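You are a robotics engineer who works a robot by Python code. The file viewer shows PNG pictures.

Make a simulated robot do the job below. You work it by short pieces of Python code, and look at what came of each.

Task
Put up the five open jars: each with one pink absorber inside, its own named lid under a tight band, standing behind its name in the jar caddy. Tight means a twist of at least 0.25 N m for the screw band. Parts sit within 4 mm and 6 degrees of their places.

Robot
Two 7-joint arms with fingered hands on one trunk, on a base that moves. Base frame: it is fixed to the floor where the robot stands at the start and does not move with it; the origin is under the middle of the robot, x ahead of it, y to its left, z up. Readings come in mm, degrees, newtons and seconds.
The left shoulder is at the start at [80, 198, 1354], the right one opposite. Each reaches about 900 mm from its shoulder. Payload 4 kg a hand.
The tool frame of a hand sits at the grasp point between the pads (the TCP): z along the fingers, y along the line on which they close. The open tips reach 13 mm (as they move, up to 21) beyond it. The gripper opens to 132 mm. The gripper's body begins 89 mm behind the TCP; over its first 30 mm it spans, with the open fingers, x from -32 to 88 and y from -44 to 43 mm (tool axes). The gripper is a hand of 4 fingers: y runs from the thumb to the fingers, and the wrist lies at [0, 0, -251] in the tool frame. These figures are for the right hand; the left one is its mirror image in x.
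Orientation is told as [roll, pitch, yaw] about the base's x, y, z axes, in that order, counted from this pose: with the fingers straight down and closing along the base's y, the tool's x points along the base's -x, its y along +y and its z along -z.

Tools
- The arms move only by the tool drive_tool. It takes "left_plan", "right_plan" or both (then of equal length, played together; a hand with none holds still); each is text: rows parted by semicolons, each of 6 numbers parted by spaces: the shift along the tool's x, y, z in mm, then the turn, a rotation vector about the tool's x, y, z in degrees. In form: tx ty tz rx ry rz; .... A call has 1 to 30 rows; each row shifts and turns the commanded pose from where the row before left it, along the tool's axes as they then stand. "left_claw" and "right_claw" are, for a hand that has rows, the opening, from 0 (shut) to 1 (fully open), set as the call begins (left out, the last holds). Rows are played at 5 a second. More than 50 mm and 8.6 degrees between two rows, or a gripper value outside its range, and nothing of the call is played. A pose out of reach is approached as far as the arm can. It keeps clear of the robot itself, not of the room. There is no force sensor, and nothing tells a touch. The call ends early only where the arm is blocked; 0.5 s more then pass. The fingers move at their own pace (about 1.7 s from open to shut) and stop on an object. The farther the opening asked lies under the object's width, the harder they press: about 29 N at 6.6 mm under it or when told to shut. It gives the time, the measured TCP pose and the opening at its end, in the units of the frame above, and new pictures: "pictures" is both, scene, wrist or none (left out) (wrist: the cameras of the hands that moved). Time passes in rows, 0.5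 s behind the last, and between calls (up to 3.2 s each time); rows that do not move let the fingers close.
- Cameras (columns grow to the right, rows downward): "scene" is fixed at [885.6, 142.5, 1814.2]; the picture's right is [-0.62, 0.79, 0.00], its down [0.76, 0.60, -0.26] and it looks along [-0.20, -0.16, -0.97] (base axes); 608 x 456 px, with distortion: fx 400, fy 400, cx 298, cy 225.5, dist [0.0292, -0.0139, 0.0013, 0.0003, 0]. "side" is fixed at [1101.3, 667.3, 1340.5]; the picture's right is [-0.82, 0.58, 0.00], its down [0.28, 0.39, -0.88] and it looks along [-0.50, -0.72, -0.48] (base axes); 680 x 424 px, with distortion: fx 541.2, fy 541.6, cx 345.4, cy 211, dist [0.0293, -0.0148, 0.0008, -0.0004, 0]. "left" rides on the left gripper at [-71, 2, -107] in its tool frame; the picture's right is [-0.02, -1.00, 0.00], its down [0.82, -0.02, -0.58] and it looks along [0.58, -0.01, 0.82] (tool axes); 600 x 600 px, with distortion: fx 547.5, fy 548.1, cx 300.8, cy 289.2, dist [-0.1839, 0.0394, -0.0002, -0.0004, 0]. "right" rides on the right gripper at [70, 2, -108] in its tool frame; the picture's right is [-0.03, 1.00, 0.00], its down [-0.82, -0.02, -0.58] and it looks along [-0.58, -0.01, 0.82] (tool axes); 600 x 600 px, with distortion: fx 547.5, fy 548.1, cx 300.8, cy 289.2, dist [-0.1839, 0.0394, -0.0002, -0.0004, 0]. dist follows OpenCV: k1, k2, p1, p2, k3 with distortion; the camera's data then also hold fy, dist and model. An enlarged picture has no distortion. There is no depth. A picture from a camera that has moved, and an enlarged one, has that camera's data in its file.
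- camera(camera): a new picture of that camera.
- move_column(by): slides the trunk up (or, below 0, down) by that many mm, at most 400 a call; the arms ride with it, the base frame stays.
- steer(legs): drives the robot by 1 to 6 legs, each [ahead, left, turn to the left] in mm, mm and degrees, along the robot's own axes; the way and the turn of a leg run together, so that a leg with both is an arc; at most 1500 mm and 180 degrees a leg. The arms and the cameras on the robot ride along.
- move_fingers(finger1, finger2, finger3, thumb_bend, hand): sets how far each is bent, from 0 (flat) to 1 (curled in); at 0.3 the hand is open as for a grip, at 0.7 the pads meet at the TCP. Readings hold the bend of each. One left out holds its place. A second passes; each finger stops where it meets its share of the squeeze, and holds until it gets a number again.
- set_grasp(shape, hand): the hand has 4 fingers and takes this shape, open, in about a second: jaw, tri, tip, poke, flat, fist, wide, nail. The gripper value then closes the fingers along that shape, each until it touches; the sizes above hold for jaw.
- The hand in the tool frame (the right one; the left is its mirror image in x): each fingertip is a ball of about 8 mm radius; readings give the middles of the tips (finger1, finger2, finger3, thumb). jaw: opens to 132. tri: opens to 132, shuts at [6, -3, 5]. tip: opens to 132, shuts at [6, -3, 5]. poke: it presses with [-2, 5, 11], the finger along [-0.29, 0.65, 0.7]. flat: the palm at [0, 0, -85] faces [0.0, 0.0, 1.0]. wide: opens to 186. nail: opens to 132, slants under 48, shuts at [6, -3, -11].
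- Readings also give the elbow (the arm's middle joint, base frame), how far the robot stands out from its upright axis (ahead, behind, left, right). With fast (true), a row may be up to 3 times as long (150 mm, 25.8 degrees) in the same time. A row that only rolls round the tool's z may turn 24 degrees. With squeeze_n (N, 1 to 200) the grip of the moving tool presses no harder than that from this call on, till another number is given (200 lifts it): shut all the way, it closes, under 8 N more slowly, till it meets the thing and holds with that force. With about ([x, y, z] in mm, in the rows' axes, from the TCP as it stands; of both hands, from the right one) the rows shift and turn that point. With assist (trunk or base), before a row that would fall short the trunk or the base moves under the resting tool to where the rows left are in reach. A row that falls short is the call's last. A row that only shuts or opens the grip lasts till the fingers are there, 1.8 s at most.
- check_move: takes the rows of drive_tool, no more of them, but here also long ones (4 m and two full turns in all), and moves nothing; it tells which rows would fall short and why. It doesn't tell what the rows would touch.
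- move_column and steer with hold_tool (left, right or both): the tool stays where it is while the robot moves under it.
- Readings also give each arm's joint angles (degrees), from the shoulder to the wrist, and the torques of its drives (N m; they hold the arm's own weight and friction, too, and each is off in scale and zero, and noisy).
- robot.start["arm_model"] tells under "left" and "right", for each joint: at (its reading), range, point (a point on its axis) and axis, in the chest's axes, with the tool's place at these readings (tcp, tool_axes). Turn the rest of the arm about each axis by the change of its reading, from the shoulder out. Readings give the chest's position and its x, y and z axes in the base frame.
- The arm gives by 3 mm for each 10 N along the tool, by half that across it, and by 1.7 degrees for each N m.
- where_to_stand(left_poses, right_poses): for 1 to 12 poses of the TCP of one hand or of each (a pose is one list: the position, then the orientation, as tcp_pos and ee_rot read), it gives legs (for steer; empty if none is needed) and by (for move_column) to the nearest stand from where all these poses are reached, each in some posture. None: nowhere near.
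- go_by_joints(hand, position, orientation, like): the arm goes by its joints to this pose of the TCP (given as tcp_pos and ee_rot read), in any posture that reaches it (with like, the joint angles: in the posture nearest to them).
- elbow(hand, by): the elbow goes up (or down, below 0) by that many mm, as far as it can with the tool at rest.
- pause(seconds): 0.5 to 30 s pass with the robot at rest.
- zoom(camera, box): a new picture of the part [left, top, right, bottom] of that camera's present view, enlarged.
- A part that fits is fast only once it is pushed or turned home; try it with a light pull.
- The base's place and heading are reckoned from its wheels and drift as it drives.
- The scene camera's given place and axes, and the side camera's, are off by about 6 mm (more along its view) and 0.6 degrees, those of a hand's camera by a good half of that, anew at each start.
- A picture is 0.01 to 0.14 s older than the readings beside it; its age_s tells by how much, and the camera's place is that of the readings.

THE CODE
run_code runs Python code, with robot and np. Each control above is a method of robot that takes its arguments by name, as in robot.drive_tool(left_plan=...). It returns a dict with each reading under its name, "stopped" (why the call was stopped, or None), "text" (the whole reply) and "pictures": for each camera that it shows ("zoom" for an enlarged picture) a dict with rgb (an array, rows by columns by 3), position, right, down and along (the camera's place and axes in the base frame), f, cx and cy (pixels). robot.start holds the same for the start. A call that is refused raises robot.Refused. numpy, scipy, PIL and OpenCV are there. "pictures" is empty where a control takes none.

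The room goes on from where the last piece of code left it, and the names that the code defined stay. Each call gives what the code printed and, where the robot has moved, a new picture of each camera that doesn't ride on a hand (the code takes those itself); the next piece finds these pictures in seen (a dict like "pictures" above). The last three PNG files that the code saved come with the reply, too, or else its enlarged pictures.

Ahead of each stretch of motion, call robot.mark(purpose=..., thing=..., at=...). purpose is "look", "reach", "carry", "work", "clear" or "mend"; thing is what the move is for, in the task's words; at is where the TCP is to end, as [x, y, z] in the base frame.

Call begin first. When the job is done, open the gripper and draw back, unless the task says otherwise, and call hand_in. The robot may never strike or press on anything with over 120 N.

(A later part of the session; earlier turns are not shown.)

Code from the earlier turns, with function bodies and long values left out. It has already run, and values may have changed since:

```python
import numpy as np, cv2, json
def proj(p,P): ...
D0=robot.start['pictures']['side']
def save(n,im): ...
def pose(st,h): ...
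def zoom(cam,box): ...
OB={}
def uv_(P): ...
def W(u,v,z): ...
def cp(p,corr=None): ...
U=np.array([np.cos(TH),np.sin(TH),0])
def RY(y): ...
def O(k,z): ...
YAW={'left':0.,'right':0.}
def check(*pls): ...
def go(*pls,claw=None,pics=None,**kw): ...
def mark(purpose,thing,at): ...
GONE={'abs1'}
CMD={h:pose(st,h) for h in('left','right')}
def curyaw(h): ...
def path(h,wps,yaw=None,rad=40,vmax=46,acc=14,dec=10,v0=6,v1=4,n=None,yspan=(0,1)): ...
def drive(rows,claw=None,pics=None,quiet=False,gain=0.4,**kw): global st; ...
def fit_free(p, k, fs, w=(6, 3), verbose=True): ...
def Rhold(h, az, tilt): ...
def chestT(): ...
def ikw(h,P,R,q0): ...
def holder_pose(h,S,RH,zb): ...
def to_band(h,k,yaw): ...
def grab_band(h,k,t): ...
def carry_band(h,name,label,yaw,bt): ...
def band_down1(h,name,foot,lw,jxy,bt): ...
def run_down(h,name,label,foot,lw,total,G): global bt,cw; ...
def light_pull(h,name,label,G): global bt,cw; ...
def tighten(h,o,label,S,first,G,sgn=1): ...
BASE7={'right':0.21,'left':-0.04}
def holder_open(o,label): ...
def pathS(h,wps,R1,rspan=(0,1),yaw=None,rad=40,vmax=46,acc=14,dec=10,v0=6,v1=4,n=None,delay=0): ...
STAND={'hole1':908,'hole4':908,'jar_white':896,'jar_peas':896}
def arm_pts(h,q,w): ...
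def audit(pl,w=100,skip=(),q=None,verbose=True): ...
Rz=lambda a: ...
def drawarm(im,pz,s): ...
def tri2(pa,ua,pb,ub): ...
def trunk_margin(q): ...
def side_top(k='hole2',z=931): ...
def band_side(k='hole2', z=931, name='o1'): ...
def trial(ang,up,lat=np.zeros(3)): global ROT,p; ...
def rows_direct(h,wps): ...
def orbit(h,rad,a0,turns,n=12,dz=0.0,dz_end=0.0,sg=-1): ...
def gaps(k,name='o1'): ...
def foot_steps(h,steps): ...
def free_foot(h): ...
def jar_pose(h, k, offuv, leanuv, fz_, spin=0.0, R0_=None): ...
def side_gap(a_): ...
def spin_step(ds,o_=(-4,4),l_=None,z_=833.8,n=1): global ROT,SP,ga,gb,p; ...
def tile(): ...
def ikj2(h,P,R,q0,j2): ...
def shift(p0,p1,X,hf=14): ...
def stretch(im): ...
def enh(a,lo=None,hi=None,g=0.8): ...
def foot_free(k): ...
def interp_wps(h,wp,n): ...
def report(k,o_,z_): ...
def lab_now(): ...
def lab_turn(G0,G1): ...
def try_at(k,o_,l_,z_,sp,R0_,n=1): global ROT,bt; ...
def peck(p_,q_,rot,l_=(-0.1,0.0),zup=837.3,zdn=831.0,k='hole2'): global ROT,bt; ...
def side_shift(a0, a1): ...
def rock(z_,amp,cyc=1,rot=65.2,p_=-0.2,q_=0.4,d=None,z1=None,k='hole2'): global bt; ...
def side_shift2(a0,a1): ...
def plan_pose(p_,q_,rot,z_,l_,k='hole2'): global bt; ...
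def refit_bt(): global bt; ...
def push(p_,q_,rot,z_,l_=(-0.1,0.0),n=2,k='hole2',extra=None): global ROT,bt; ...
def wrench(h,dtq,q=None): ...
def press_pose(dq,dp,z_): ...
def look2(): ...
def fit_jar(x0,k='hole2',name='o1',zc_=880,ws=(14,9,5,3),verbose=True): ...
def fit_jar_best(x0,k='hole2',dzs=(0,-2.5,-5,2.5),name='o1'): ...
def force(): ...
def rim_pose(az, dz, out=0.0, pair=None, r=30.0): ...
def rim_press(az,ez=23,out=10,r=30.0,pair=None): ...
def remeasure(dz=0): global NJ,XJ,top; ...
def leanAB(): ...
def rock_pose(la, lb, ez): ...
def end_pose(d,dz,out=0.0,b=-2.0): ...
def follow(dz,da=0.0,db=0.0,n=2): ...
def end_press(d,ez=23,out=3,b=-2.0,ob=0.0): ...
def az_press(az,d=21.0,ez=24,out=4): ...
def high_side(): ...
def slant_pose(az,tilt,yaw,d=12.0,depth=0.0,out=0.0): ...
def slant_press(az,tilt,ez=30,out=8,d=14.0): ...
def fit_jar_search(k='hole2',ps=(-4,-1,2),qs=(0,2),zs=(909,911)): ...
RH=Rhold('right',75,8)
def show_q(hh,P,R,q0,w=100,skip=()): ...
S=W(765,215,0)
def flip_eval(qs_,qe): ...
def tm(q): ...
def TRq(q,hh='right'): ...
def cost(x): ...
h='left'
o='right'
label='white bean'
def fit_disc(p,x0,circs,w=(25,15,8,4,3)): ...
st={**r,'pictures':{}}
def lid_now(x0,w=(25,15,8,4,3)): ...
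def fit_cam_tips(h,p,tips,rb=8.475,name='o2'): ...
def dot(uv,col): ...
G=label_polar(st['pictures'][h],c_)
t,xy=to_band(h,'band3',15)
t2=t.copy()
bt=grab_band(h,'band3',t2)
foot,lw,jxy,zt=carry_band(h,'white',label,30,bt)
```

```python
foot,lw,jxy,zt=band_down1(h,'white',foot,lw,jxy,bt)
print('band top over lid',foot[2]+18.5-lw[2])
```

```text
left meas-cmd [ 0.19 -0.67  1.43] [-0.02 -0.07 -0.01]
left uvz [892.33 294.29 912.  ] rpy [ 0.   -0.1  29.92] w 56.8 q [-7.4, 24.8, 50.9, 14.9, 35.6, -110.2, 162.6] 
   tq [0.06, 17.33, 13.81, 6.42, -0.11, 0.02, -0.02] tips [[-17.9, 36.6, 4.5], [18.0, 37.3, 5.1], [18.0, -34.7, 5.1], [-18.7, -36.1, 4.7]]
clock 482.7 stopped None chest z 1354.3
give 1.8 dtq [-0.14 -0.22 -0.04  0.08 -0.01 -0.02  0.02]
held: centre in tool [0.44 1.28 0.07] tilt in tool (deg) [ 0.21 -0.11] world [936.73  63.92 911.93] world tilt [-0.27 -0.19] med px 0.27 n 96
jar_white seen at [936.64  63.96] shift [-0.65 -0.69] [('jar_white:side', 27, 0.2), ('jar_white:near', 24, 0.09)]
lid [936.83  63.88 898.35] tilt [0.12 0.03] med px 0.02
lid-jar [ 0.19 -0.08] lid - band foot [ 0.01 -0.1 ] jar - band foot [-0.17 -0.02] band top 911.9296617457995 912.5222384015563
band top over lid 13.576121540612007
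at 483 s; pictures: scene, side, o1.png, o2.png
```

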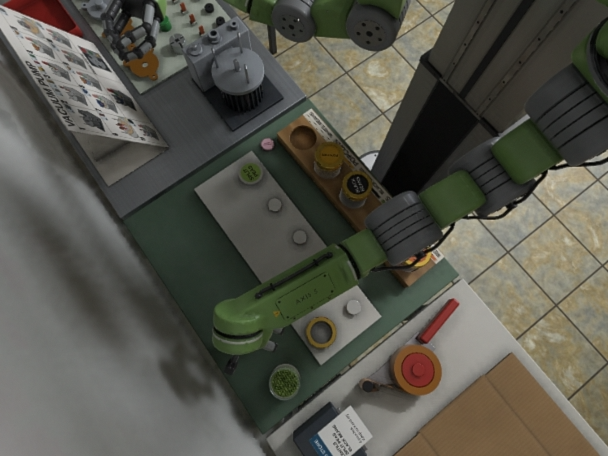

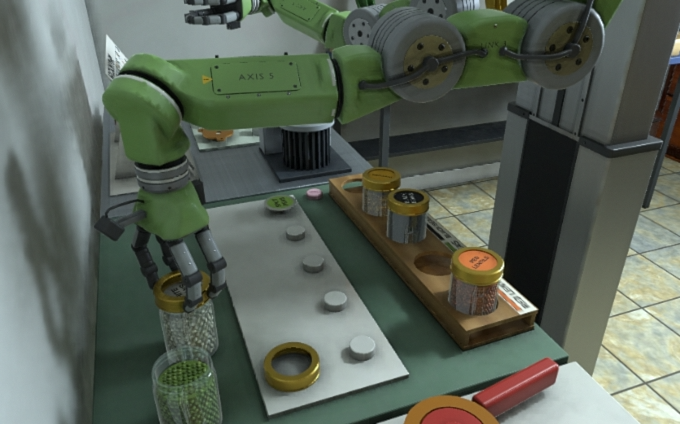

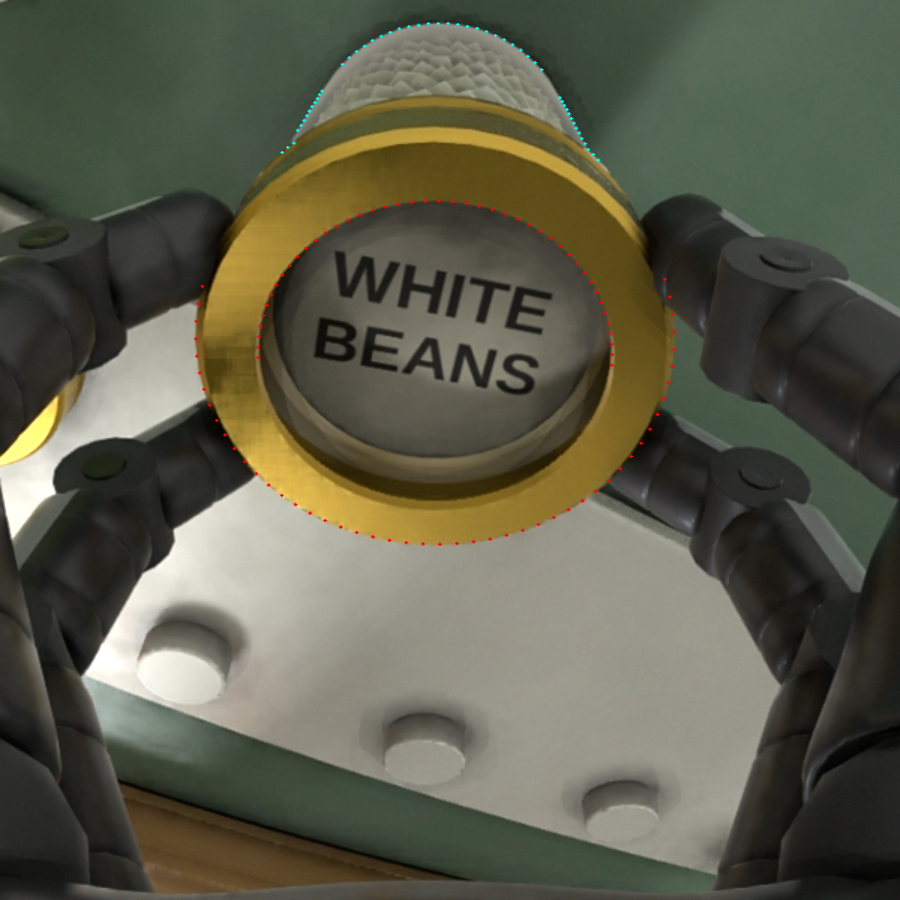

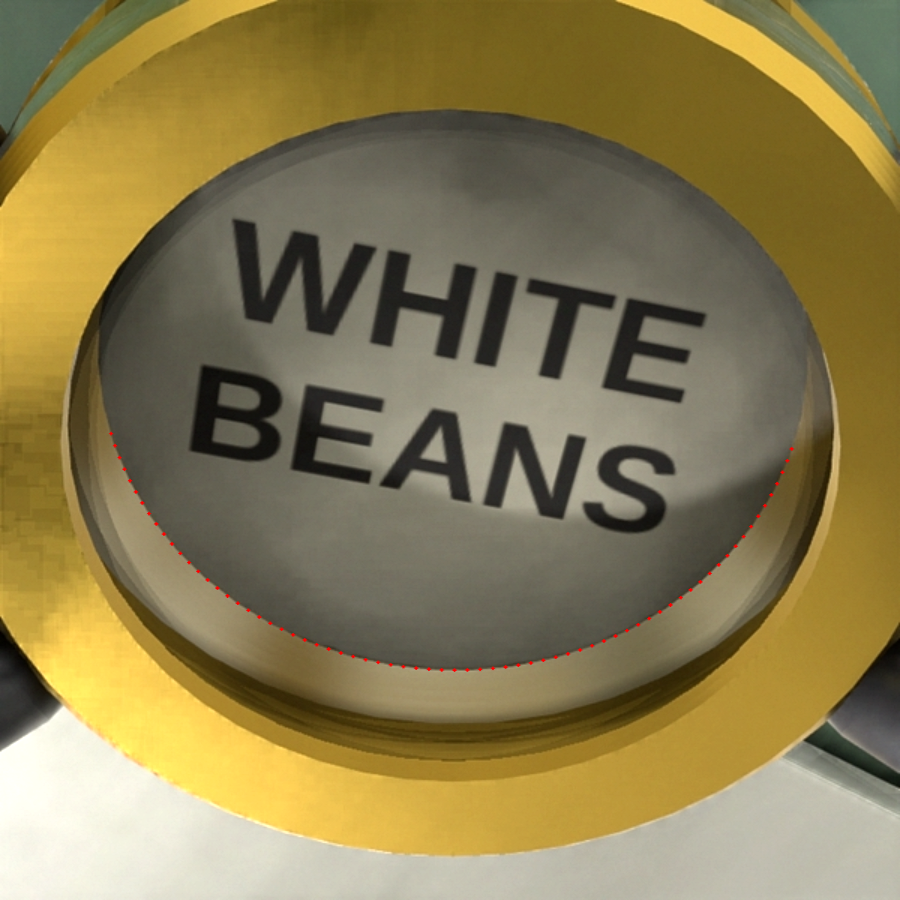

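```python
best=run_down(h,'white',label,foot,lw,328,G)
```

```text
left meas-cmd [0.61 0.57 3.65] [-0.04 -0.11 -0.01]
left uvz [892.68 296.13 900.3 ] rpy [-0.1  -0.1  61.92] w 56.7 q [-7.3, 31.2, 21.5, 46.9, 42.8, -123.3, -158.3] 
   tq [0.41, 15.19, 10.63, 4.94, -0.25, 0.27, -0.04] tips [[-17.7, 38.2, 5.1], [18.0, 37.3, 5.1], [18.0, -34.7, 5.1], [-18.7, -36.1, 4.7]]
clock 487.4 stopped None chest z 1354.4
held: centre in tool [1.76 0.63 0.15] tilt in tool (deg) [-1.9  -0.17] world [936.64  63.63 900.15] world tilt [1.27 1.28] med px 0.44 n 93
band in tool [1.15 1.57 0.34]
band top over lid 3.00 mm, lid turned -19.0 deg (corr 0.96)
at 487 s; pictures: scene, side, o1.png
```

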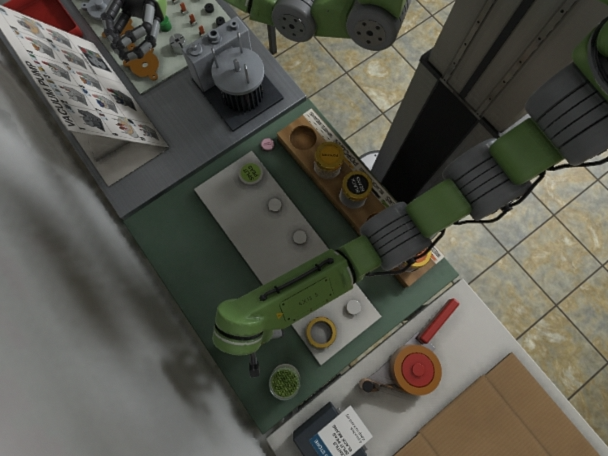

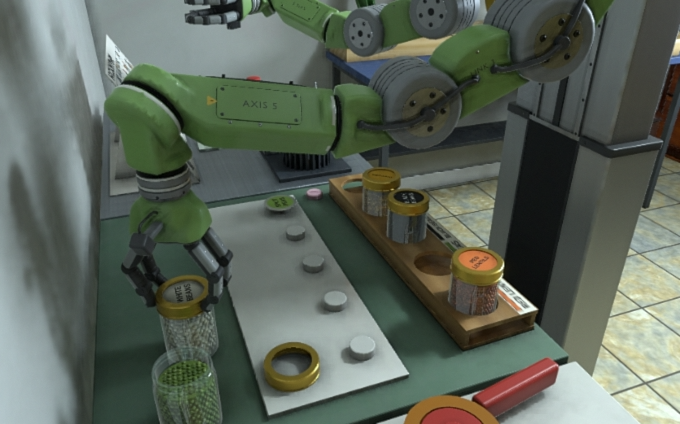

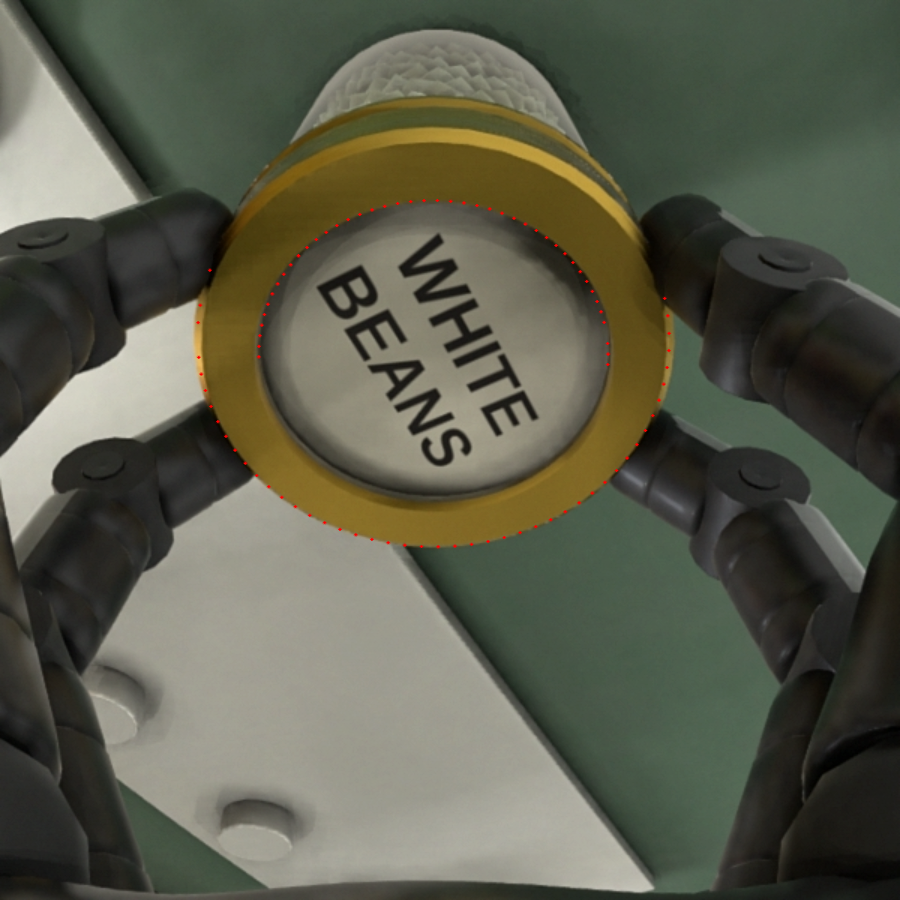

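```python
bt=np.array([0.4,1.05,-1.1])
best=light_pull(h,'white',label,G)
u,v=proj(cp(D0),O('jar_white',855))[0]; p=zoom('side',[u-80,v-50,u+80,v+50]); save('o3',cv2.resize(np.clip(p['rgb']*1.8,0,255).astype(np.uint8),None,fx=1.5,fy=1.5,interpolation=cv2.INTER_CUBIC))
xy,E_=fit_free(st['pictures'][h],'jar_white',['jar_white:side','jar_white:near'],w=(9,5,3))
```

```text
left meas-cmd [ 0.31 -0.73 -3.7 ] [-0.05  0.03 -0.01]
left uvz [892.71 294.8  905.6 ] rpy [ 0.    0.   61.92] w 57.1 q [-7.4, 30.2, 23.2, 47.4, 44.2, -125.5, -156.9] 
   tq [0.78, 20.73, 14.56, 6.99, -0.21, 0.02, -0.1] tips [[-17.7, 38.2, 5.1], [18.0, 37.3, 5.1], [18.0, -34.7, 5.1], [-18.7, -36.1, 4.7]]
clock 488.5 stopped None chest z 1353.8
held: centre in tool [ 1.74  1.88 -2.22] tilt in tool (deg) [-0.41 -0.08] world [935.44  63.19 907.82] world tilt [0.34 0.25] med px 0.47 n 93
band top over lid 3.25 mm, lid turned -19.0 deg (corr 0.99)
jar_white seen at [934.98  62.64] shift [-2.31 -2.01] [('jar_white:side', 26, 0.16), ('jar_white:near', 24, 0.18)]
at 489 s; pictures: scene, side, o1.png, o3.png
```

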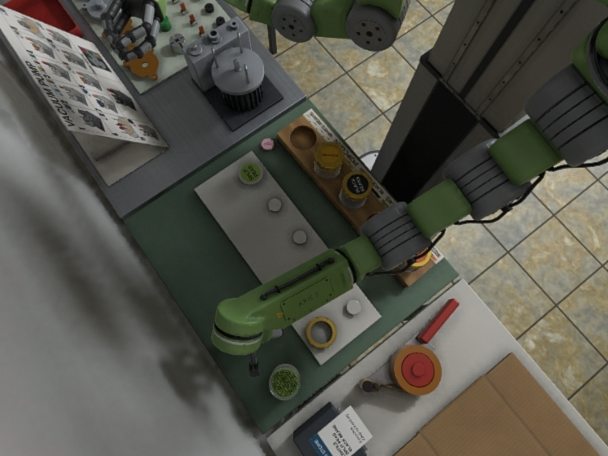

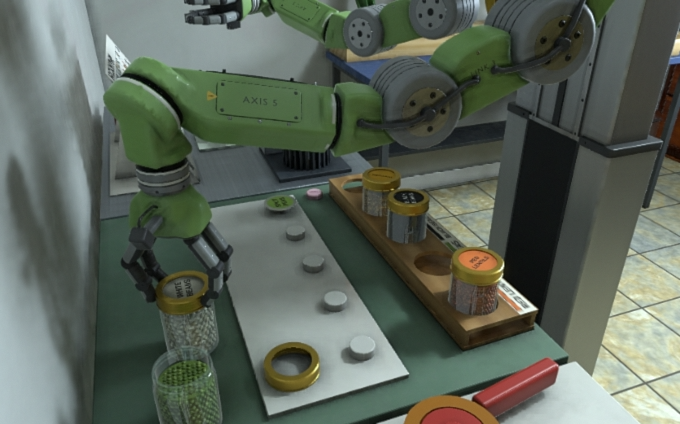

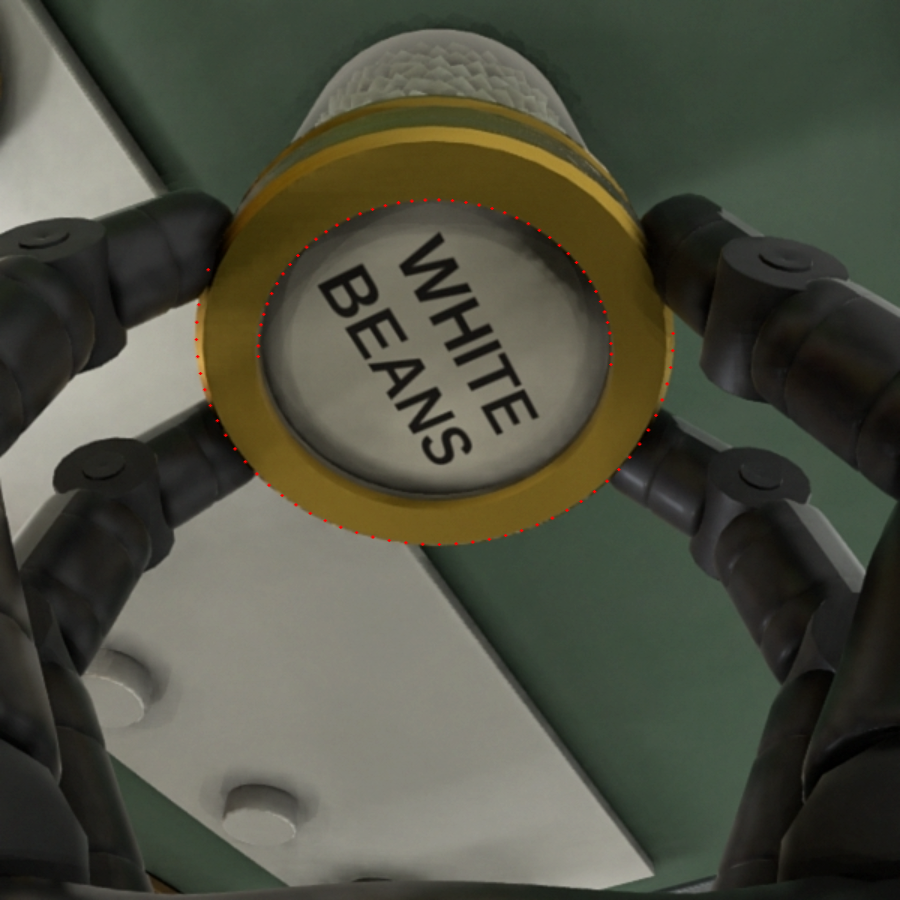

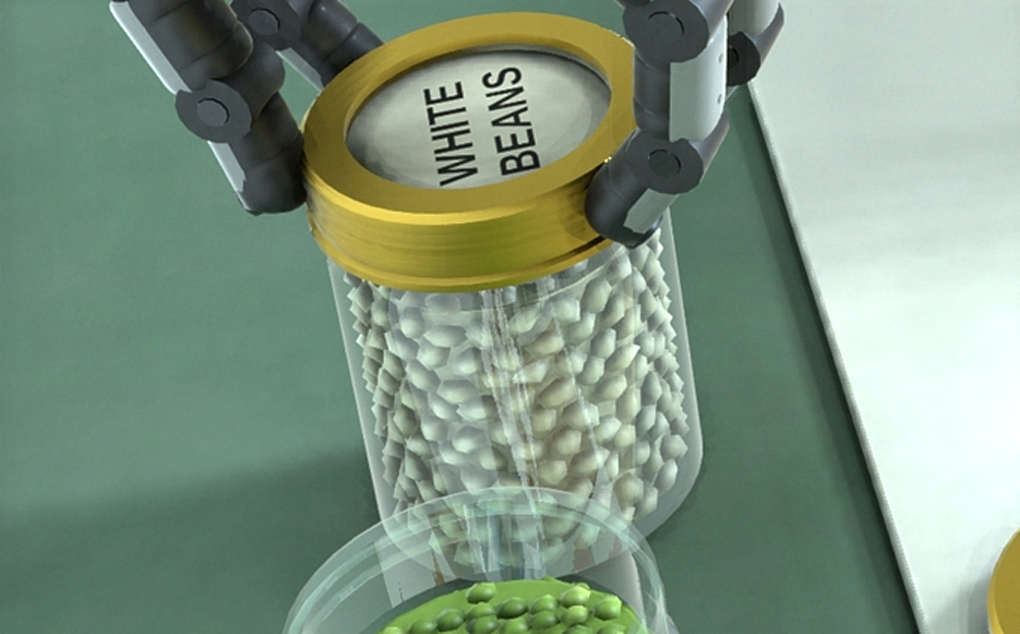

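```python
STAND.pop('jar_white',None); GONE.add('jar_white'); bt=np.array([0.4,1.05,-1.1])
c,A=chestT()
def pair_clear(pa,pb,wa,wb,qa_,qb_):
    n=max(len(pa['wps']),len(pb['wps'])); out=[]
    for i in range(n):
        ia=min(i,len(qa_)-1); ib=min(i,len(qb_)-1)
        Xa,ra=arm_pts(pa['h'],qa_[ia],wa); Xb,rb=arm_pts(pb['h'],qb_[ib],wb)
        d1=(np.linalg.norm(Xa[:,None]-Xb[None],axis=2)-ra[:,None]-rb[None]).min()
        Pj=pa['wps'][ia][0]; dr=np.linalg.norm(Xb[:,:2]-Pj[:2],axis=1)-35.5; dz=np.maximum(np.maximum(Xb[:,2]-Pj[2],Pj[2]-98-Xb[:,2]),0)
        out.append((round(d1),round((np.hypot(np.maximum(dr,0),dz)-rb).min())))
    return out
def plan_hold(yaw,via=(),ridx=(0.0,0.8),lag=3):
    ax=RH[:,2]*[1,1,0]; ax/=np.linalg.norm(ax); P=CMD[h][0]; zt=900+98.5+1.2+bt[2]+2.0
    E=S+[0,0,zt]-RY(yaw)@np.r_[bt[:2],0]
    pw=path(h,[P+[0,0,80]-22*U]+list(via)+[E+75*ax,E],yaw,rad=60,vmax=36,acc=8,dec=6,v0=5,v1=3)
    HP=holder_pose(o,S,RH,900); kw=dict(rad=[130,60],vmax=34,acc=6,dec=3,v0=4,v1=2,rspan=ridx)
    wp=[HP-215*ax+35*U+[0,0,125],HP-75*ax+[0,0,14],HP]
    ph=pathS(o,wp,RH,**kw); ph=pathS(o,wp,RH,delay=max(0,len(pw['wps'])+lag-len(ph['wps'])),**kw)
    return pw,ph
print(YAW)
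pw,ph=plan_hold(-125)
qa_=audit(pw,w=58); qb_=audit(ph,w=100)
print([trunk_margin(q) for q in qa_]); print([trunk_margin(q) for q in qb_])
print(pair_clear(pw,ph,58,100,qa_,qb_))
for q,(P,R) in list(zip(qb_,ph['wps']))[::3]: print(uv_(P).round(0),round(P[2]),q.round(0))
print(check(pw,ph))
```

```text
{'left': -298, 'right': 85}
left n 23 end q [ -20.  -11.   94.   24.   50. -134.   34.] err 0.0 {'jar_peas': (65, 0)}
right n 26 end q [ -0. -18.  46.  51. 110. -87.  16.] err 0.0 {'pump': (-10, 15), 'sign': (66, 8)}
[177, 175, 172, 169, 165, 160, 154, 146, 135, 121, 107, 93, 82, 74, 70, 67, 66, 66, 66, 66, 66, 67, 67]
[75, 75, 75, 76, 75, 70, 63, 54, 44, 37, 31, 27, 24, 23, 24, 26, 29, 32, 36, 40, 45, 46, 47, 48, 48, 49]
[(310, 537), (310, 535), (310, 532), (310, 523), (309, 508), (306, 486), (302, 459), (297, 426), (292, 389), (287, 353), (282, 317), (257, 280), (223, 241), (182, 203), (144, 166), (111, 132), (87, 102), (71, 78), (58, 57), (40, 39), (31, 26), (29, 17), (24, 12), (24, 11), (25, 10), (26, 10)]
[ 775. -257.] 1173 [  59.   -5.   63.   46.  135. -123.   56.]
[ 774. -251.] 1170 [  59.   -4.   63.   46.  136. -125.   57.]
[ 768. -199.] 1147 [  55.  -11.   65.   50.  137. -128.   58.]
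[ 757. -109.] 1108 [  48.  -24.   66.   59.  133. -126.   53.]
[748. -19.] 1063 [  37.  -32.   64.   64.  126. -119.   44.]
[744.  66.] 1008 [  24.  -33.   58.   64.  119. -108.   33.]
[747. 132.] 960 [  13.  -27.   52.   58.  114. -100.   23.]
[756. 182.] 940 [  5. -21.  48.  53. 112. -93.  19.]
[763. 209.] 934 [  0. -19.  46.  51. 110. -88.  17.]
every row is in reach
at 489 s; pictures: scene, side
```

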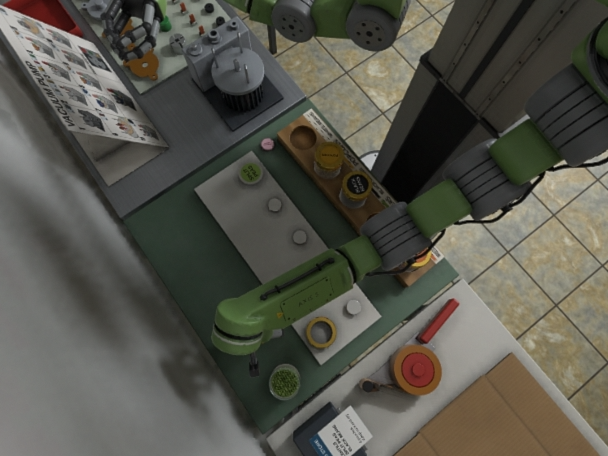

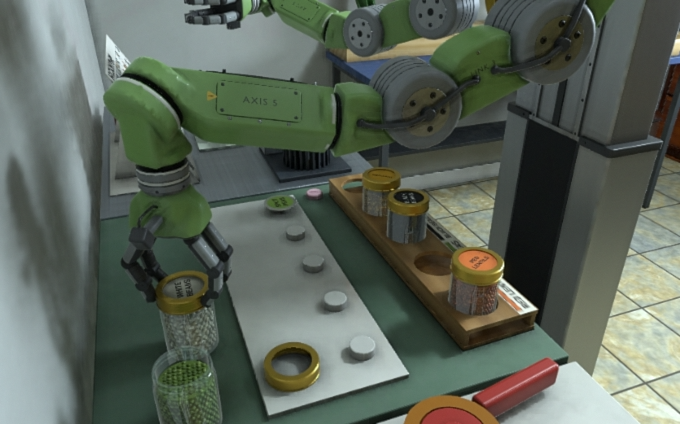

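```python
def plan_hold(yaw,via=(),lag=3,first=None):
    ax=RH[:,2]*[1,1,0]; ax/=np.linalg.norm(ax); P=CMD[h][0]; zt=900+98.5+1.2+bt[2]+2.0
    E=S+[0,0,zt]-RY(yaw)@np.r_[bt[:2],0]
    pw=path(h,[P+[0,0,80]-22*U if first is None else first]+list(via)+[E+60*ax,E],yaw,rad=60,vmax=36,acc=8,dec=6,v0=5,v1=3)
    HP=holder_pose(o,S,RH,900); kw=dict(rad=[110,45],vmax=34,acc=6,dec=3,v0=4,v1=2,rspan=(0,0.6))
    wp=[HP-165*ax+20*U+[0,0,150],HP-72*ax+[0,0,14],HP]
    ph=pathS(o,wp,RH,**kw); ph=pathS(o,wp,RH,delay=max(0,len(pw['wps'])+lag-len(ph['wps'])),**kw)
    return pw,ph
pw,ph=plan_hold(-140)
qa_=audit(pw,w=58); qb_=audit(ph,w=100)
print([trunk_margin(q) for q in qa_]); print([trunk_margin(q) for q in qb_])
print(pair_clear(pw,ph,58,100,qa_,qb_))
for q,(P,R) in list(zip(qb_,ph['wps']))[::3]: print(uv_(P).round(0),round(P[2]),q.round(0))
print(check(pw,ph))
```

```text
left n 21 end q [ -20.  -11.   92.   26.   51. -136.   21.] err 0.0 {'jar_peas': (65, 0)}
right n 24 end q [ -0. -18.  46.  52. 110. -87.  16.] err 0.0 {'pump': (32, 14)}
[177, 174, 172, 168, 164, 158, 150, 140, 126, 111, 97, 85, 77, 72, 69, 67, 67, 67, 67, 67, 67]
[78, 78, 76, 70, 63, 54, 47, 41, 37, 33, 31, 31, 33, 37, 40, 42, 44, 46, 47, 47, 47, 48, 49, 49]
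[(311, 533), (310, 521), (308, 502), (305, 479), (300, 449), (295, 415), (290, 380), (286, 344), (268, 306), (241, 269), (206, 231), (173, 194), (136, 158), (105, 128), (80, 101), (65, 79), (50, 59), (37, 41), (29, 26), (25, 17), (24, 12), (25, 11), (26, 10), (26, 10)]
[ 774. -251.] 1171 [  59.   -4.   63.   46.  136. -125.   58.]
[ 769. -199.] 1156 [  55.   -9.   65.   48.  139. -131.   60.]
[ 759. -108.] 1130 [  47.  -20.   68.   56.  137. -131.   60.]
[749. -13.] 1100 [  36.  -29.   68.   63.  131. -126.   55.]
[743.  70.] 1048 [  23.  -30.   63.   63.  123. -118.   44.]
[745. 122.] 979 [  15.  -25.   54.   58.  117. -108.   31.]
[753. 170.] 943 [  7. -22.  48.  54. 113. -96.  21.]
[762. 203.] 935 [  1. -19.  46.  52. 111. -89.  17.]
every row is in reach
at 489 s; pictures: scene, side
```

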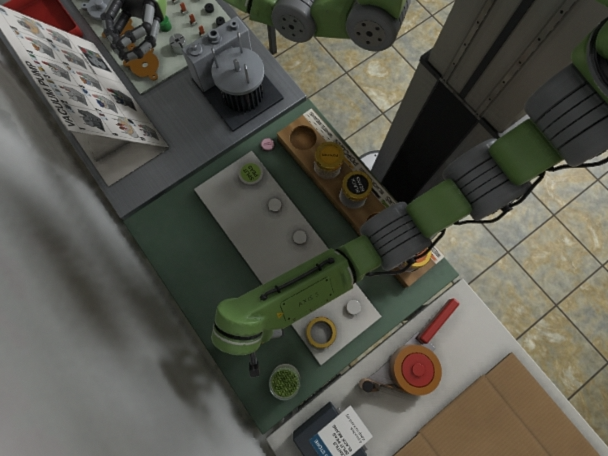

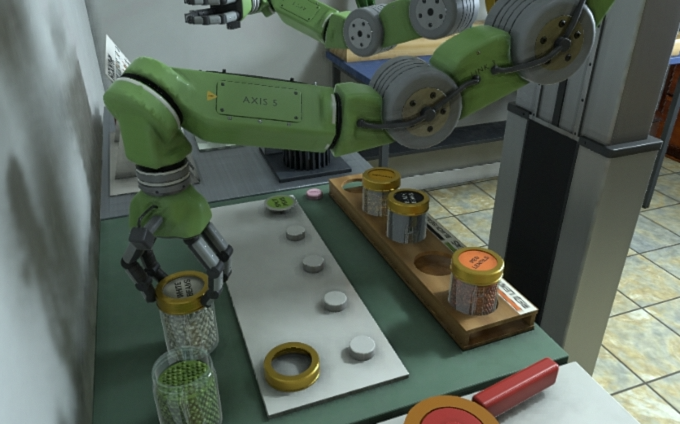

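```python
mark('carry','%s jar to the holding hand'%label,S+[0,0,999])
go(pw,ph,claw={o:100},pics='wrist')
Pr,Rr=pose(st,h); Pl,Rl=pose(st,o); jc=Pr+Rr@np.r_[bt[:2],bt[2]+65.5]; j=Rl.T@(jc-Pl); print('jar axis in holder tool',j)
save('o1',np.clip(cv2.resize(st['pictures'][o]['rgb'],None,fx=1.5,fy=1.5)*1.4,0,255).astype(np.uint8))
```

```text
left meas-cmd [0.37 1.81 2.2 ] [ 0.04 -0.09 -0.48]
right meas-cmd [-1.38 -0.92 -0.41] [ 0.22 -0.03 -0.08]
left uvz [ 763.93  217.39 1002.8 ] rpy [   0.      0.1  -140.48] w 57.0 q [-19.8, -11.2, 90.4, 29.6, 53.4, -139.5, 22.6] 
   tq [-0.23, 13.76, 15.62, 6.99, -0.07, -0.05, 0.0] tips [[-17.4, 36.1, 4.7], [18.0, 37.3, 5.1], [18.0, -34.7, 5.1], [-18.3, -36.7, 4.6]]
right uvz [763.13 210.88 933.  ] rpy [  -0.6    82.2  -105.68] w 98.6 q [-0.2, -19.1, 47.3, 51.0, 110.5, -87.2, 16.4] 
   tq [-1.19, 8.16, 14.26, 2.93, 0.69, 0.34, 0.27] tips [[17.9, 58.0, 5.5], [-17.7, 58.5, 5.3], [-17.3, -56.9, 5.3], [18.8, -57.8, 4.8]]
clock 494.6 stopped None chest z 1351.7
left rows 21 err [0.37 1.81 2.2 ]
right rows 24 err [-1.38 -0.93 -0.42]
jar axis in holder tool [6.21 0.23 5.51]
at 495 s; pictures: scene, side, o1.png
```

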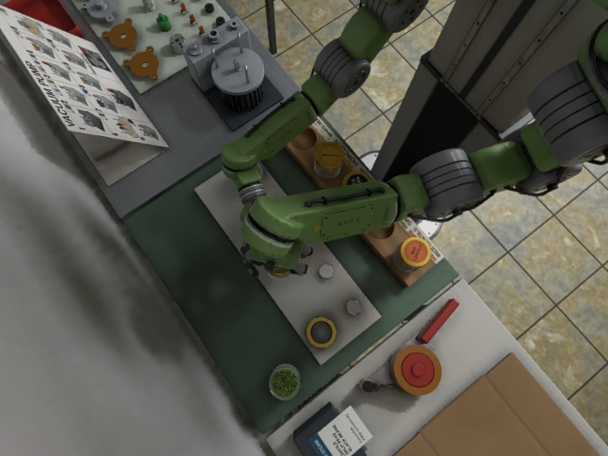

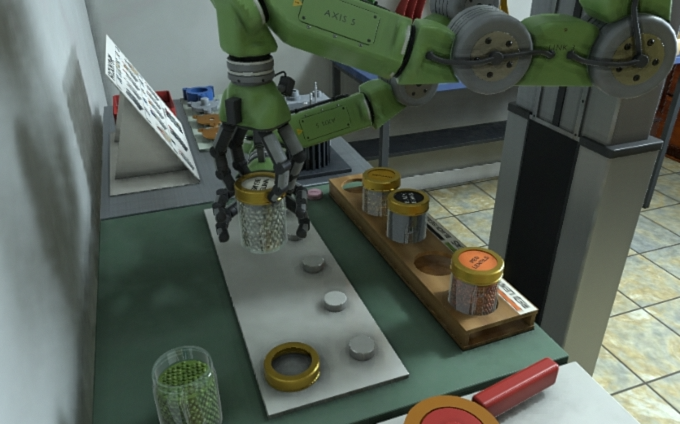

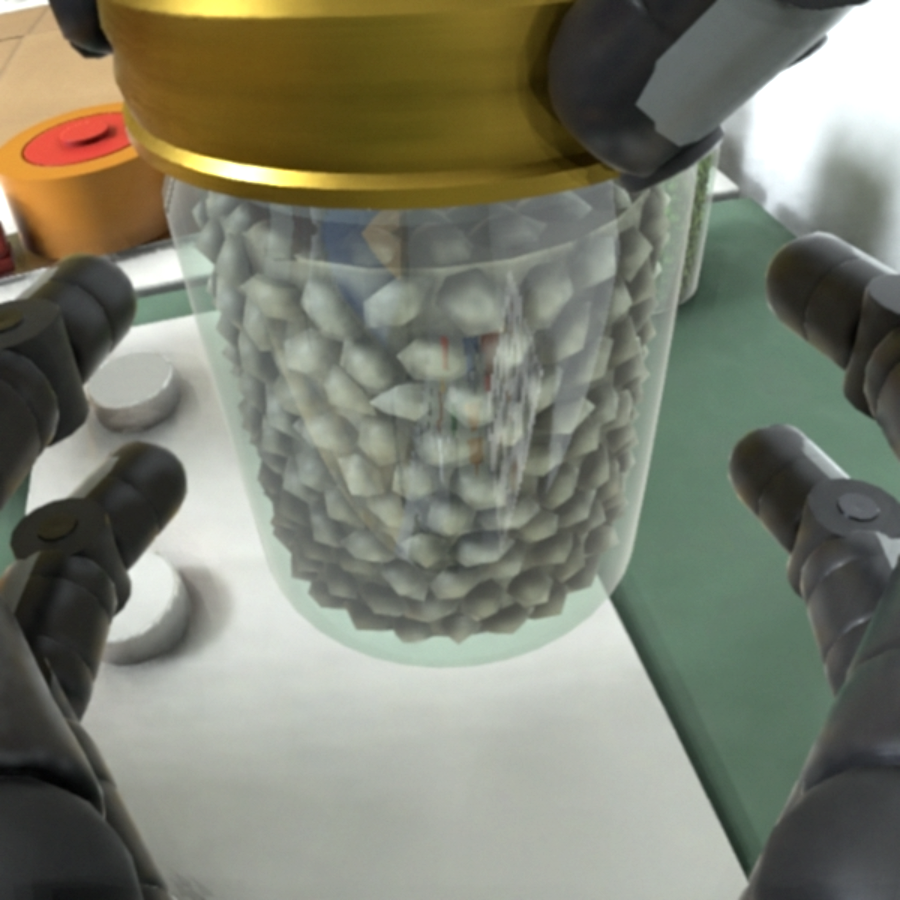

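```python
mark('work','screw band on the %s jar, held by the other hand'%label,S+[0,0,999])
drive({o:[np.array([2.5,0.1,1.3,0,0,0]),np.array([2.0,0.1,1.0,0,0,0])]},claw={o:80},gain=0.4,quiet=True)
BASE7['left']=-0.04
p=tighten(h,o,label,S,128,G,sgn=-1)
save('o1',np.clip(cv2.resize(p['rgb'],None,fx=1.5,fy=1.5)*1.4,0,255).astype(np.uint8))
```

```text
holder width 62.1
tq right [0.53, 7.62, 14.59, 3.45, 0.72, 0.59, 0.24] left [1.91, 12.55, 15.46, 6.75, -1.07, -0.81, -0.13] q7 -98.5
turned 128 twist 0.09
tq right [2.1, 7.36, 13.9, 3.35, 0.63, 0.7, 0.3] left [2.28, 12.84, 14.79, 6.71, -1.1, -1.13, -0.13] q7 -106.5
turned 137.0 twist 0.09
tq right [0.86, 7.58, 14.61, 3.39, 0.63, 0.65, 0.25] left [2.12, 13.45, 14.53, 7.09, -0.9, -1.1, -0.13] q7 -116.3
turned 146.0 twist 0.09
tq right [1.37, 6.77, 14.32, 3.22, 0.49, 0.5, 0.26] left [2.06, 12.91, 15.29, 7.23, -1.15, -1.25, -0.32] q7 -123.7
turned 155.0 twist 0.28
tq right [0.65, 7.37, 14.84, 3.71, 0.56, 0.22, 0.18] left [2.01, 12.74, 15.1, 6.8, -0.78, -1.4, -0.84] q7 -129.2
turned 161.93333333333334 twist 0.8
lid in world 133.0 (corr 0.44) hand yaw -300.9 (cmd -302.1) -> hand minus lid -433.9; band in tool [2.16 2.43 0.64] tilt [-0.44  2.12]
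at 503 s; pictures: scene, side, o1.png
```

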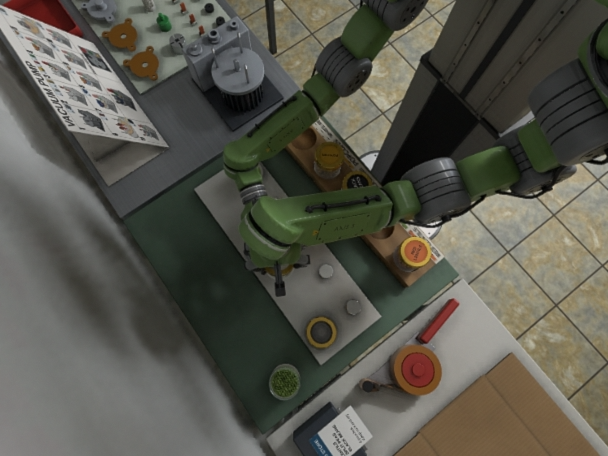

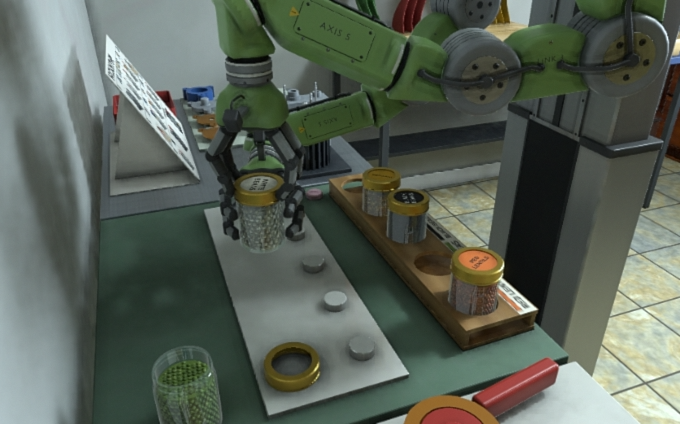

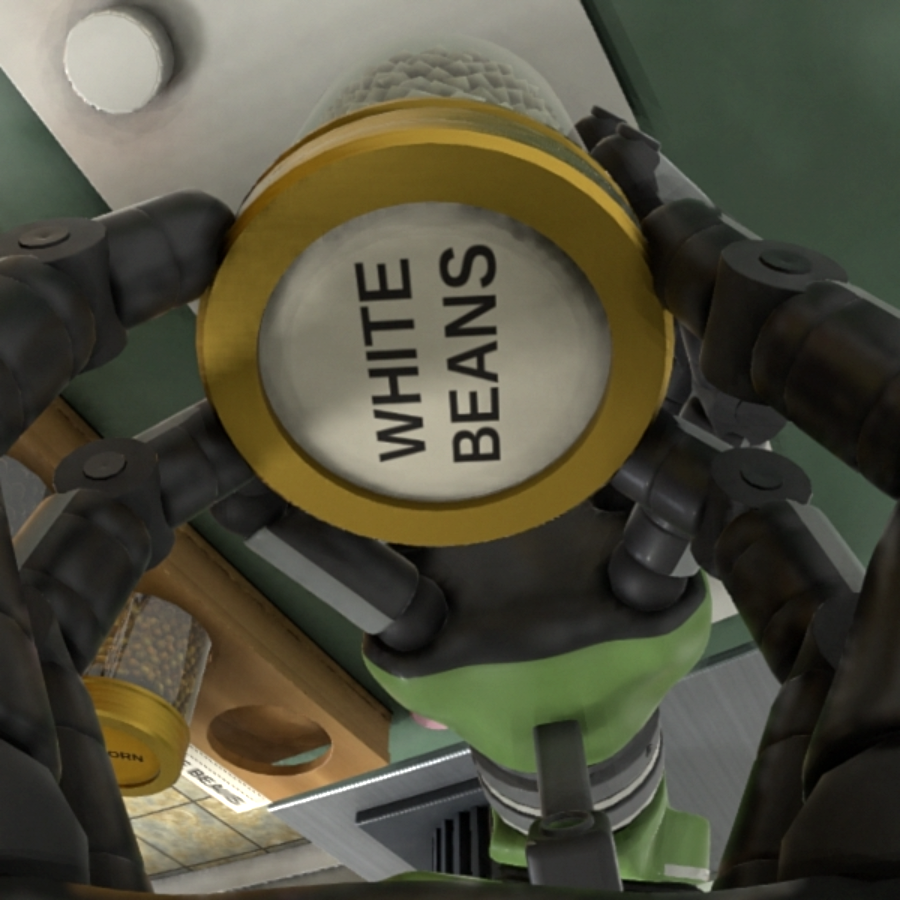

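```python
c,A=chestT(); bt=np.array([0.4,1.05,-1.1])
def static_clear(qL,qR,wl=60,wr=100):
    Xa,ra=arm_pts('left',qL,wl); Xb,rb=arm_pts('right',qR,wr); return round((np.linalg.norm(Xa[:,None]-Xb[None],axis=2)-ra[:,None]-rb[None]).min())
qL0=np.array(st['left_joint angles']); qR0=np.array(st['right_joint angles'])
QL={}
for k,z_,yw in (('hole0',945,-270),('hole0',908,-270),('abs0',814,-200),('abs0',930,-200),('lid_peas',831,-120)):
    q=qL0.copy(); P0_=CMD[h][0]; y0=curyaw(h)
    for f_ in np.linspace(0,1,12)[1:]: q,err,_=ikw(h,P0_+(O(k,z_)-P0_)*f_,RY(y0+(yw-y0)*f_),q)
    QL[k,z_]=show_q(h,O(k,z_),RY(yw),q,60)
for (u,v,z_,az) in ((775,-257,1170,40),(720,-330,1130,35),(690,-380,1130,25),(660,-330,1130,45),(700,-300,1120,50),(640,-400,1130,25)):
    q=show_q(o,W(u,v,z_),Rhold(o,az,8),np.array([65,-5,63,44,134,-123,54.])); print('   ',[static_clear(ql,q) for ql in QL.values()])
```

```text
TCP [504. -39.] 945 q [ -69.  -14.   81.   37.   48. -131.  -64.] err 0.0 trunk 106 elbow [ 393.  245. 1157.] wrist [ 504.  -39. 1196.] {'hole1': 54}
TCP [504. -39.] 908 q [ -69.  -13.   74.   40.   44. -125.  -67.] err 0.0 trunk 106 elbow [ 393.  247. 1138.] wrist [ 504.  -39. 1159.] {'hole1': 46, 'caddy': 54}
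TCP [586. -94.] 814 q [-63.  19.  43.  20.  30. -98. -18.] err 0.0 trunk 106 elbow [ 449.  169. 1146.] wrist [ 586.  -94. 1065.] {'pump': 40, 'caddy': 21}
TCP [586. -94.] 930 q [ -63.   13.   66.   16.   39. -117.   -9.] err 0.0 trunk 106 elbow [ 444.  178. 1191.] wrist [ 586.  -94. 1181.] {'pump': 40}
TCP [674. -45.] 831 q [-52.  21.  49.  10.  29. -96.  50.] err 0.0 trunk 112 elbow [ 490.  185. 1170.] wrist [ 674.  -45. 1082.] {'pump': 67}
TCP [ 775. -257.] 1170 q [  59.   -5.   68.   46.  129. -125.   62.] err 0.0 trunk 74 elbow [ 428. -161. 1140.] wrist [ 584. -417. 1205.] {}
    [12, 21, 64, 53, 122]
TCP [ 720. -330.] 1130 q [  70.    0.   62.   39.  134. -134.   59.] err 0.0 trunk 70 elbow [ 408. -186. 1138.] wrist [ 516. -473. 1165.] {}
    [33, 40, 91, 82, 169]
TCP [ 690. -380.] 1130 q [  76.   -1.   62.   41.  130. -128.   57.] err 0.0 trunk 53 elbow [ 389. -189. 1135.] wrist [ 464. -485. 1165.] {}
    [43, 50, 106, 97, 189]
TCP [ 660. -330.] 1130 q [  74.    6.   80.    2.  154. -164.   68.] err 1.7 trunk 76 elbow [ 400. -212. 1210.] wrist [ 483. -504. 1165.] {}
    [58, 74, 133, 99, 180]
TCP [ 700. -300.] 1120 q [  68.    7.   66.   21.  156. -162.   73.] err 0.0 trunk 92 elbow [ 422. -207. 1170.] wrist [ 540. -491. 1155.] {}
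    [38, 50, 102, 77, 148]
TCP [ 640. -400.] 1130 q [  82.    2.   62.   37.  138. -139.   62.] err 0.0 trunk 45 elbow [ 373. -202. 1142.] wrist [ 414. -505. 1165.] {}
    [57, 65, 128, 111, 197]
at 503 s; pictures: none, as the robot has not moved
```

```python
def path_late(h,wps,yaw,wait,ywait,**kw):
    # the hand stays in place for `wait` rows, rolling by ywait degrees, then follows the path
    P0,R0_=CMD[h]; y0=curyaw(h); keep=(CMD[h],YAW[h]); pre=[]
    w_=np.ones(wait); w_[0]=0.4; cum=np.cumsum(w_)/w_.sum()
    for f_ in cum: pre.append((P0,Rz(ywait*f_)@R0_))
    CMD[h]=pre[-1]; YAW[h]=y0+ywait
    pl=path(h,wps,yaw,**kw); CMD[h],YAW[h]=keep
    return {**pl,'wps':pre+pl['wps']}
ax=RH[:,2]*[1,1,0]; ax/=np.linalg.norm(ax); HPn=CMD[o][0]
PWAIT=W(665,-390,1130); RWAIT=Rhold(o,25,8)
def plan_away():
    HPn=CMD[o][0]
    return pathS(o,[HPn-72*ax+[0,0,14],HPn-165*ax+20*U+[0,0,150],W(745,-200,1140),PWAIT],RWAIT,rspan=(0.33,1),rad=[45,110,150],vmax=44,acc=9,dec=7,v0=5,v1=4)
ph=plan_away()
yaw=-90; Hh=O('hole0',0)-RY(yaw)@np.r_[bt[:2],0]
pw=path_late(h,[W(640,30,1000),Hh+25*U+[0,0,985],Hh+[0,0,946]],yaw,9,65,rad=[120,35],vmax=30,acc=5,dec=4,v0=3,v1=2,yspan=(0,0.92))
qa_=audit(pw,w=58); qb_=audit(ph,w=100)
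print([trunk_margin(q) for q in qa_]); print([trunk_margin(q) for q in qb_])
print(pair_clear(pw,ph,58,100,qa_,qb_))
print([(round(np.linalg.norm(P[:2]-OB['hole1'])-72),round(P[2]-97.5)) for P,R in pw['wps'][9:]])
for q,(P,R) in list(zip(qb_,ph['wps']))[::3]: print(uv_(P).round(0),round(P[2]),q.round(0))
print(check(pw,ph))
```

```text
left n 31 end q [ -69.  -16.   94.   20.   41. -121.  110.] err 0.0 {'hole1': (55, 30), 'pump': (78, 30)}
right n 21 end q [  79.    1.   60.   41.  134. -133.   60.] err 0.0 {'pump': (36, 4), 'sign': (69, 12)}
[75, 74, 73, 72, 72, 71, 71, 70, 70, 69, 69, 69, 70, 72, 77, 82, 87, 92, 95, 99, 101, 103, 105, 106, 106, 106, 106, 106, 106, 106, 106]
[48, 46, 45, 43, 40, 38, 40, 38, 38, 41, 44, 48, 52, 56, 61, 65, 67, 66, 63, 58, 50]
[(21, 11), (19, 14), (21, 26), (32, 44), (47, 65), (68, 88), (97, 120), (127, 155), (160, 191), (191, 224), (221, 253), (248, 280), (268, 305), (267, 326), (262, 343), (253, 352), (242, 341), (227, 326), (211, 308), (192, 286), (170, 260), (148, 238), (124, 217), (101, 198), (82, 184), (68, 176), (60, 175), (56, 177), (52, 180), (50, 182), (49, 184)]
[(229, 902), (221, 902), (211, 902), (198, 902), (181, 902), (162, 902), (142, 902), (122, 902), (104, 902), (87, 901), (71, 901), (58, 899), (46, 898), (37, 895), (32, 892), (32, 889), (33, 882), (33, 873), (34, 864), (33, 856), (33, 851), (33, 848)]
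[763. 206.] 939 [  1. -19.  47.  52. 110. -89.  18.]
[748. 139.] 967 [  12.  -24.   52.   56.  115. -104.   27.]
[744.  59.] 1062 [  25.  -27.   65.   60.  127. -124.   50.]
[744. -56.] 1110 [  41.  -25.   71.   57.  137. -136.   63.]
[ 734. -180.] 1130 [  56.  -14.   70.   48.  143. -143.   69.]
[ 702. -298.] 1134 [  69.   -2.   65.   40.  145. -147.   69.]
[ 673. -371.] 1131 [  77.    3.   60.   38.  140. -141.   64.]
every row is in reach
at 503 s; pictures: scene, side
```

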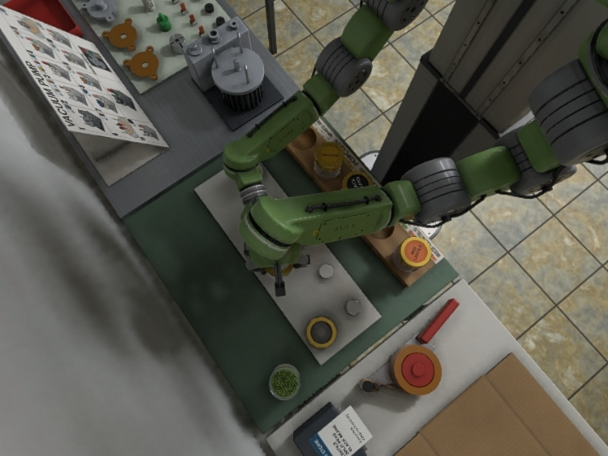

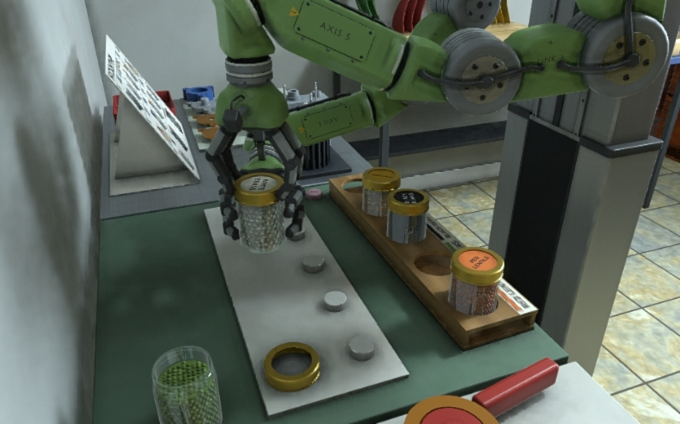

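```python
holder_open(o,label); print(st['right_grip_width'])
assert st['right_grip_width']>92
ph=plan_away()
pw=path(h,[W(640,30,1000),Hh+25*U+[0,0,985],Hh+[0,0,944]],yaw,rad=[120,35],vmax=22,acc=1.6,dec=3,v0=1,v1=2,yspan=(0,0.97))
qa_=audit(pw,w=58); qb_=audit(ph,w=100); pc=pair_clear(pw,ph,58,100,qa_,qb_); print(pc)
assert min(x[0] for x in pc)>=15 and min(x[1] for x in pc)>=8 and len(pw['wps'])<=30
mark('carry','white bean jar into the caddy',O('hole0',908))
go(pw,ph,pics='wrist')
```

```text
99.3
left n 29 end q [ -69.  -16.   95.   19.   41. -120.  110.] err 0.0 {'hole1': (53, 26), 'pump': (77, 28)}
right n 21 end q [  79.    1.   60.   41.  134. -133.   60.] err 0.0 {'pump': (36, 4), 'sign': (69, 12)}
[(22, 11), (18, 12), (15, 19), (17, 30), (25, 43), (37, 57), (57, 82), (75, 109), (97, 136), (121, 161), (146, 185), (170, 208), (194, 231), (213, 252), (204, 272), (195, 273), (182, 267), (168, 258), (151, 245), (133, 229), (114, 209), (95, 193), (78, 181), (66, 176), (59, 175), (56, 178), (52, 181), (50, 184), (49, 185)]
left meas-cmd [-0.74 -1.21 -2.  ] [ 0.17  0.26 -0.18]
right meas-cmd [-0.02  1.71  2.3 ] [0.14 0.02 0.01]
left uvz [502.43 -40.56 942.  ] rpy [ -0.3    0.1  -90.18] w 57.0 q [-69.1, -16.9, 96.2, 17.8, 40.9, -119.8, 109.5] 
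   tq [0.25, 12.84, 15.58, 7.13, -0.03, -0.03, 0.01] tips [[-18.0, 37.2, 4.7], [18.0, 37.3, 5.1], [18.0, -34.7, 5.1], [-18.3, -36.7, 4.6]]
right uvz [ 664.54 -388.34 1132.3 ] rpy [  -1.     82.   -155.98] w 99.1 q [79.2, -0.3, 61.2, 42.5, 134.2, -133.2, 60.8] 
   tq [-1.38, 12.82, 16.7, 2.74, 0.73, 0.7, 0.18] tips [[17.1, 58.4, 6.1], [-18.3, 57.5, 5.2], [-18.0, -58.6, 6.1], [18.6, -57.7, 5.0]]
clock 512.4 stopped None chest z 1350.9
left rows 29 err [-0.74 -1.21 -2.  ]
right rows 21 err [-0.03  1.72  2.3 ]
at 512 s; pictures: scene, side
```

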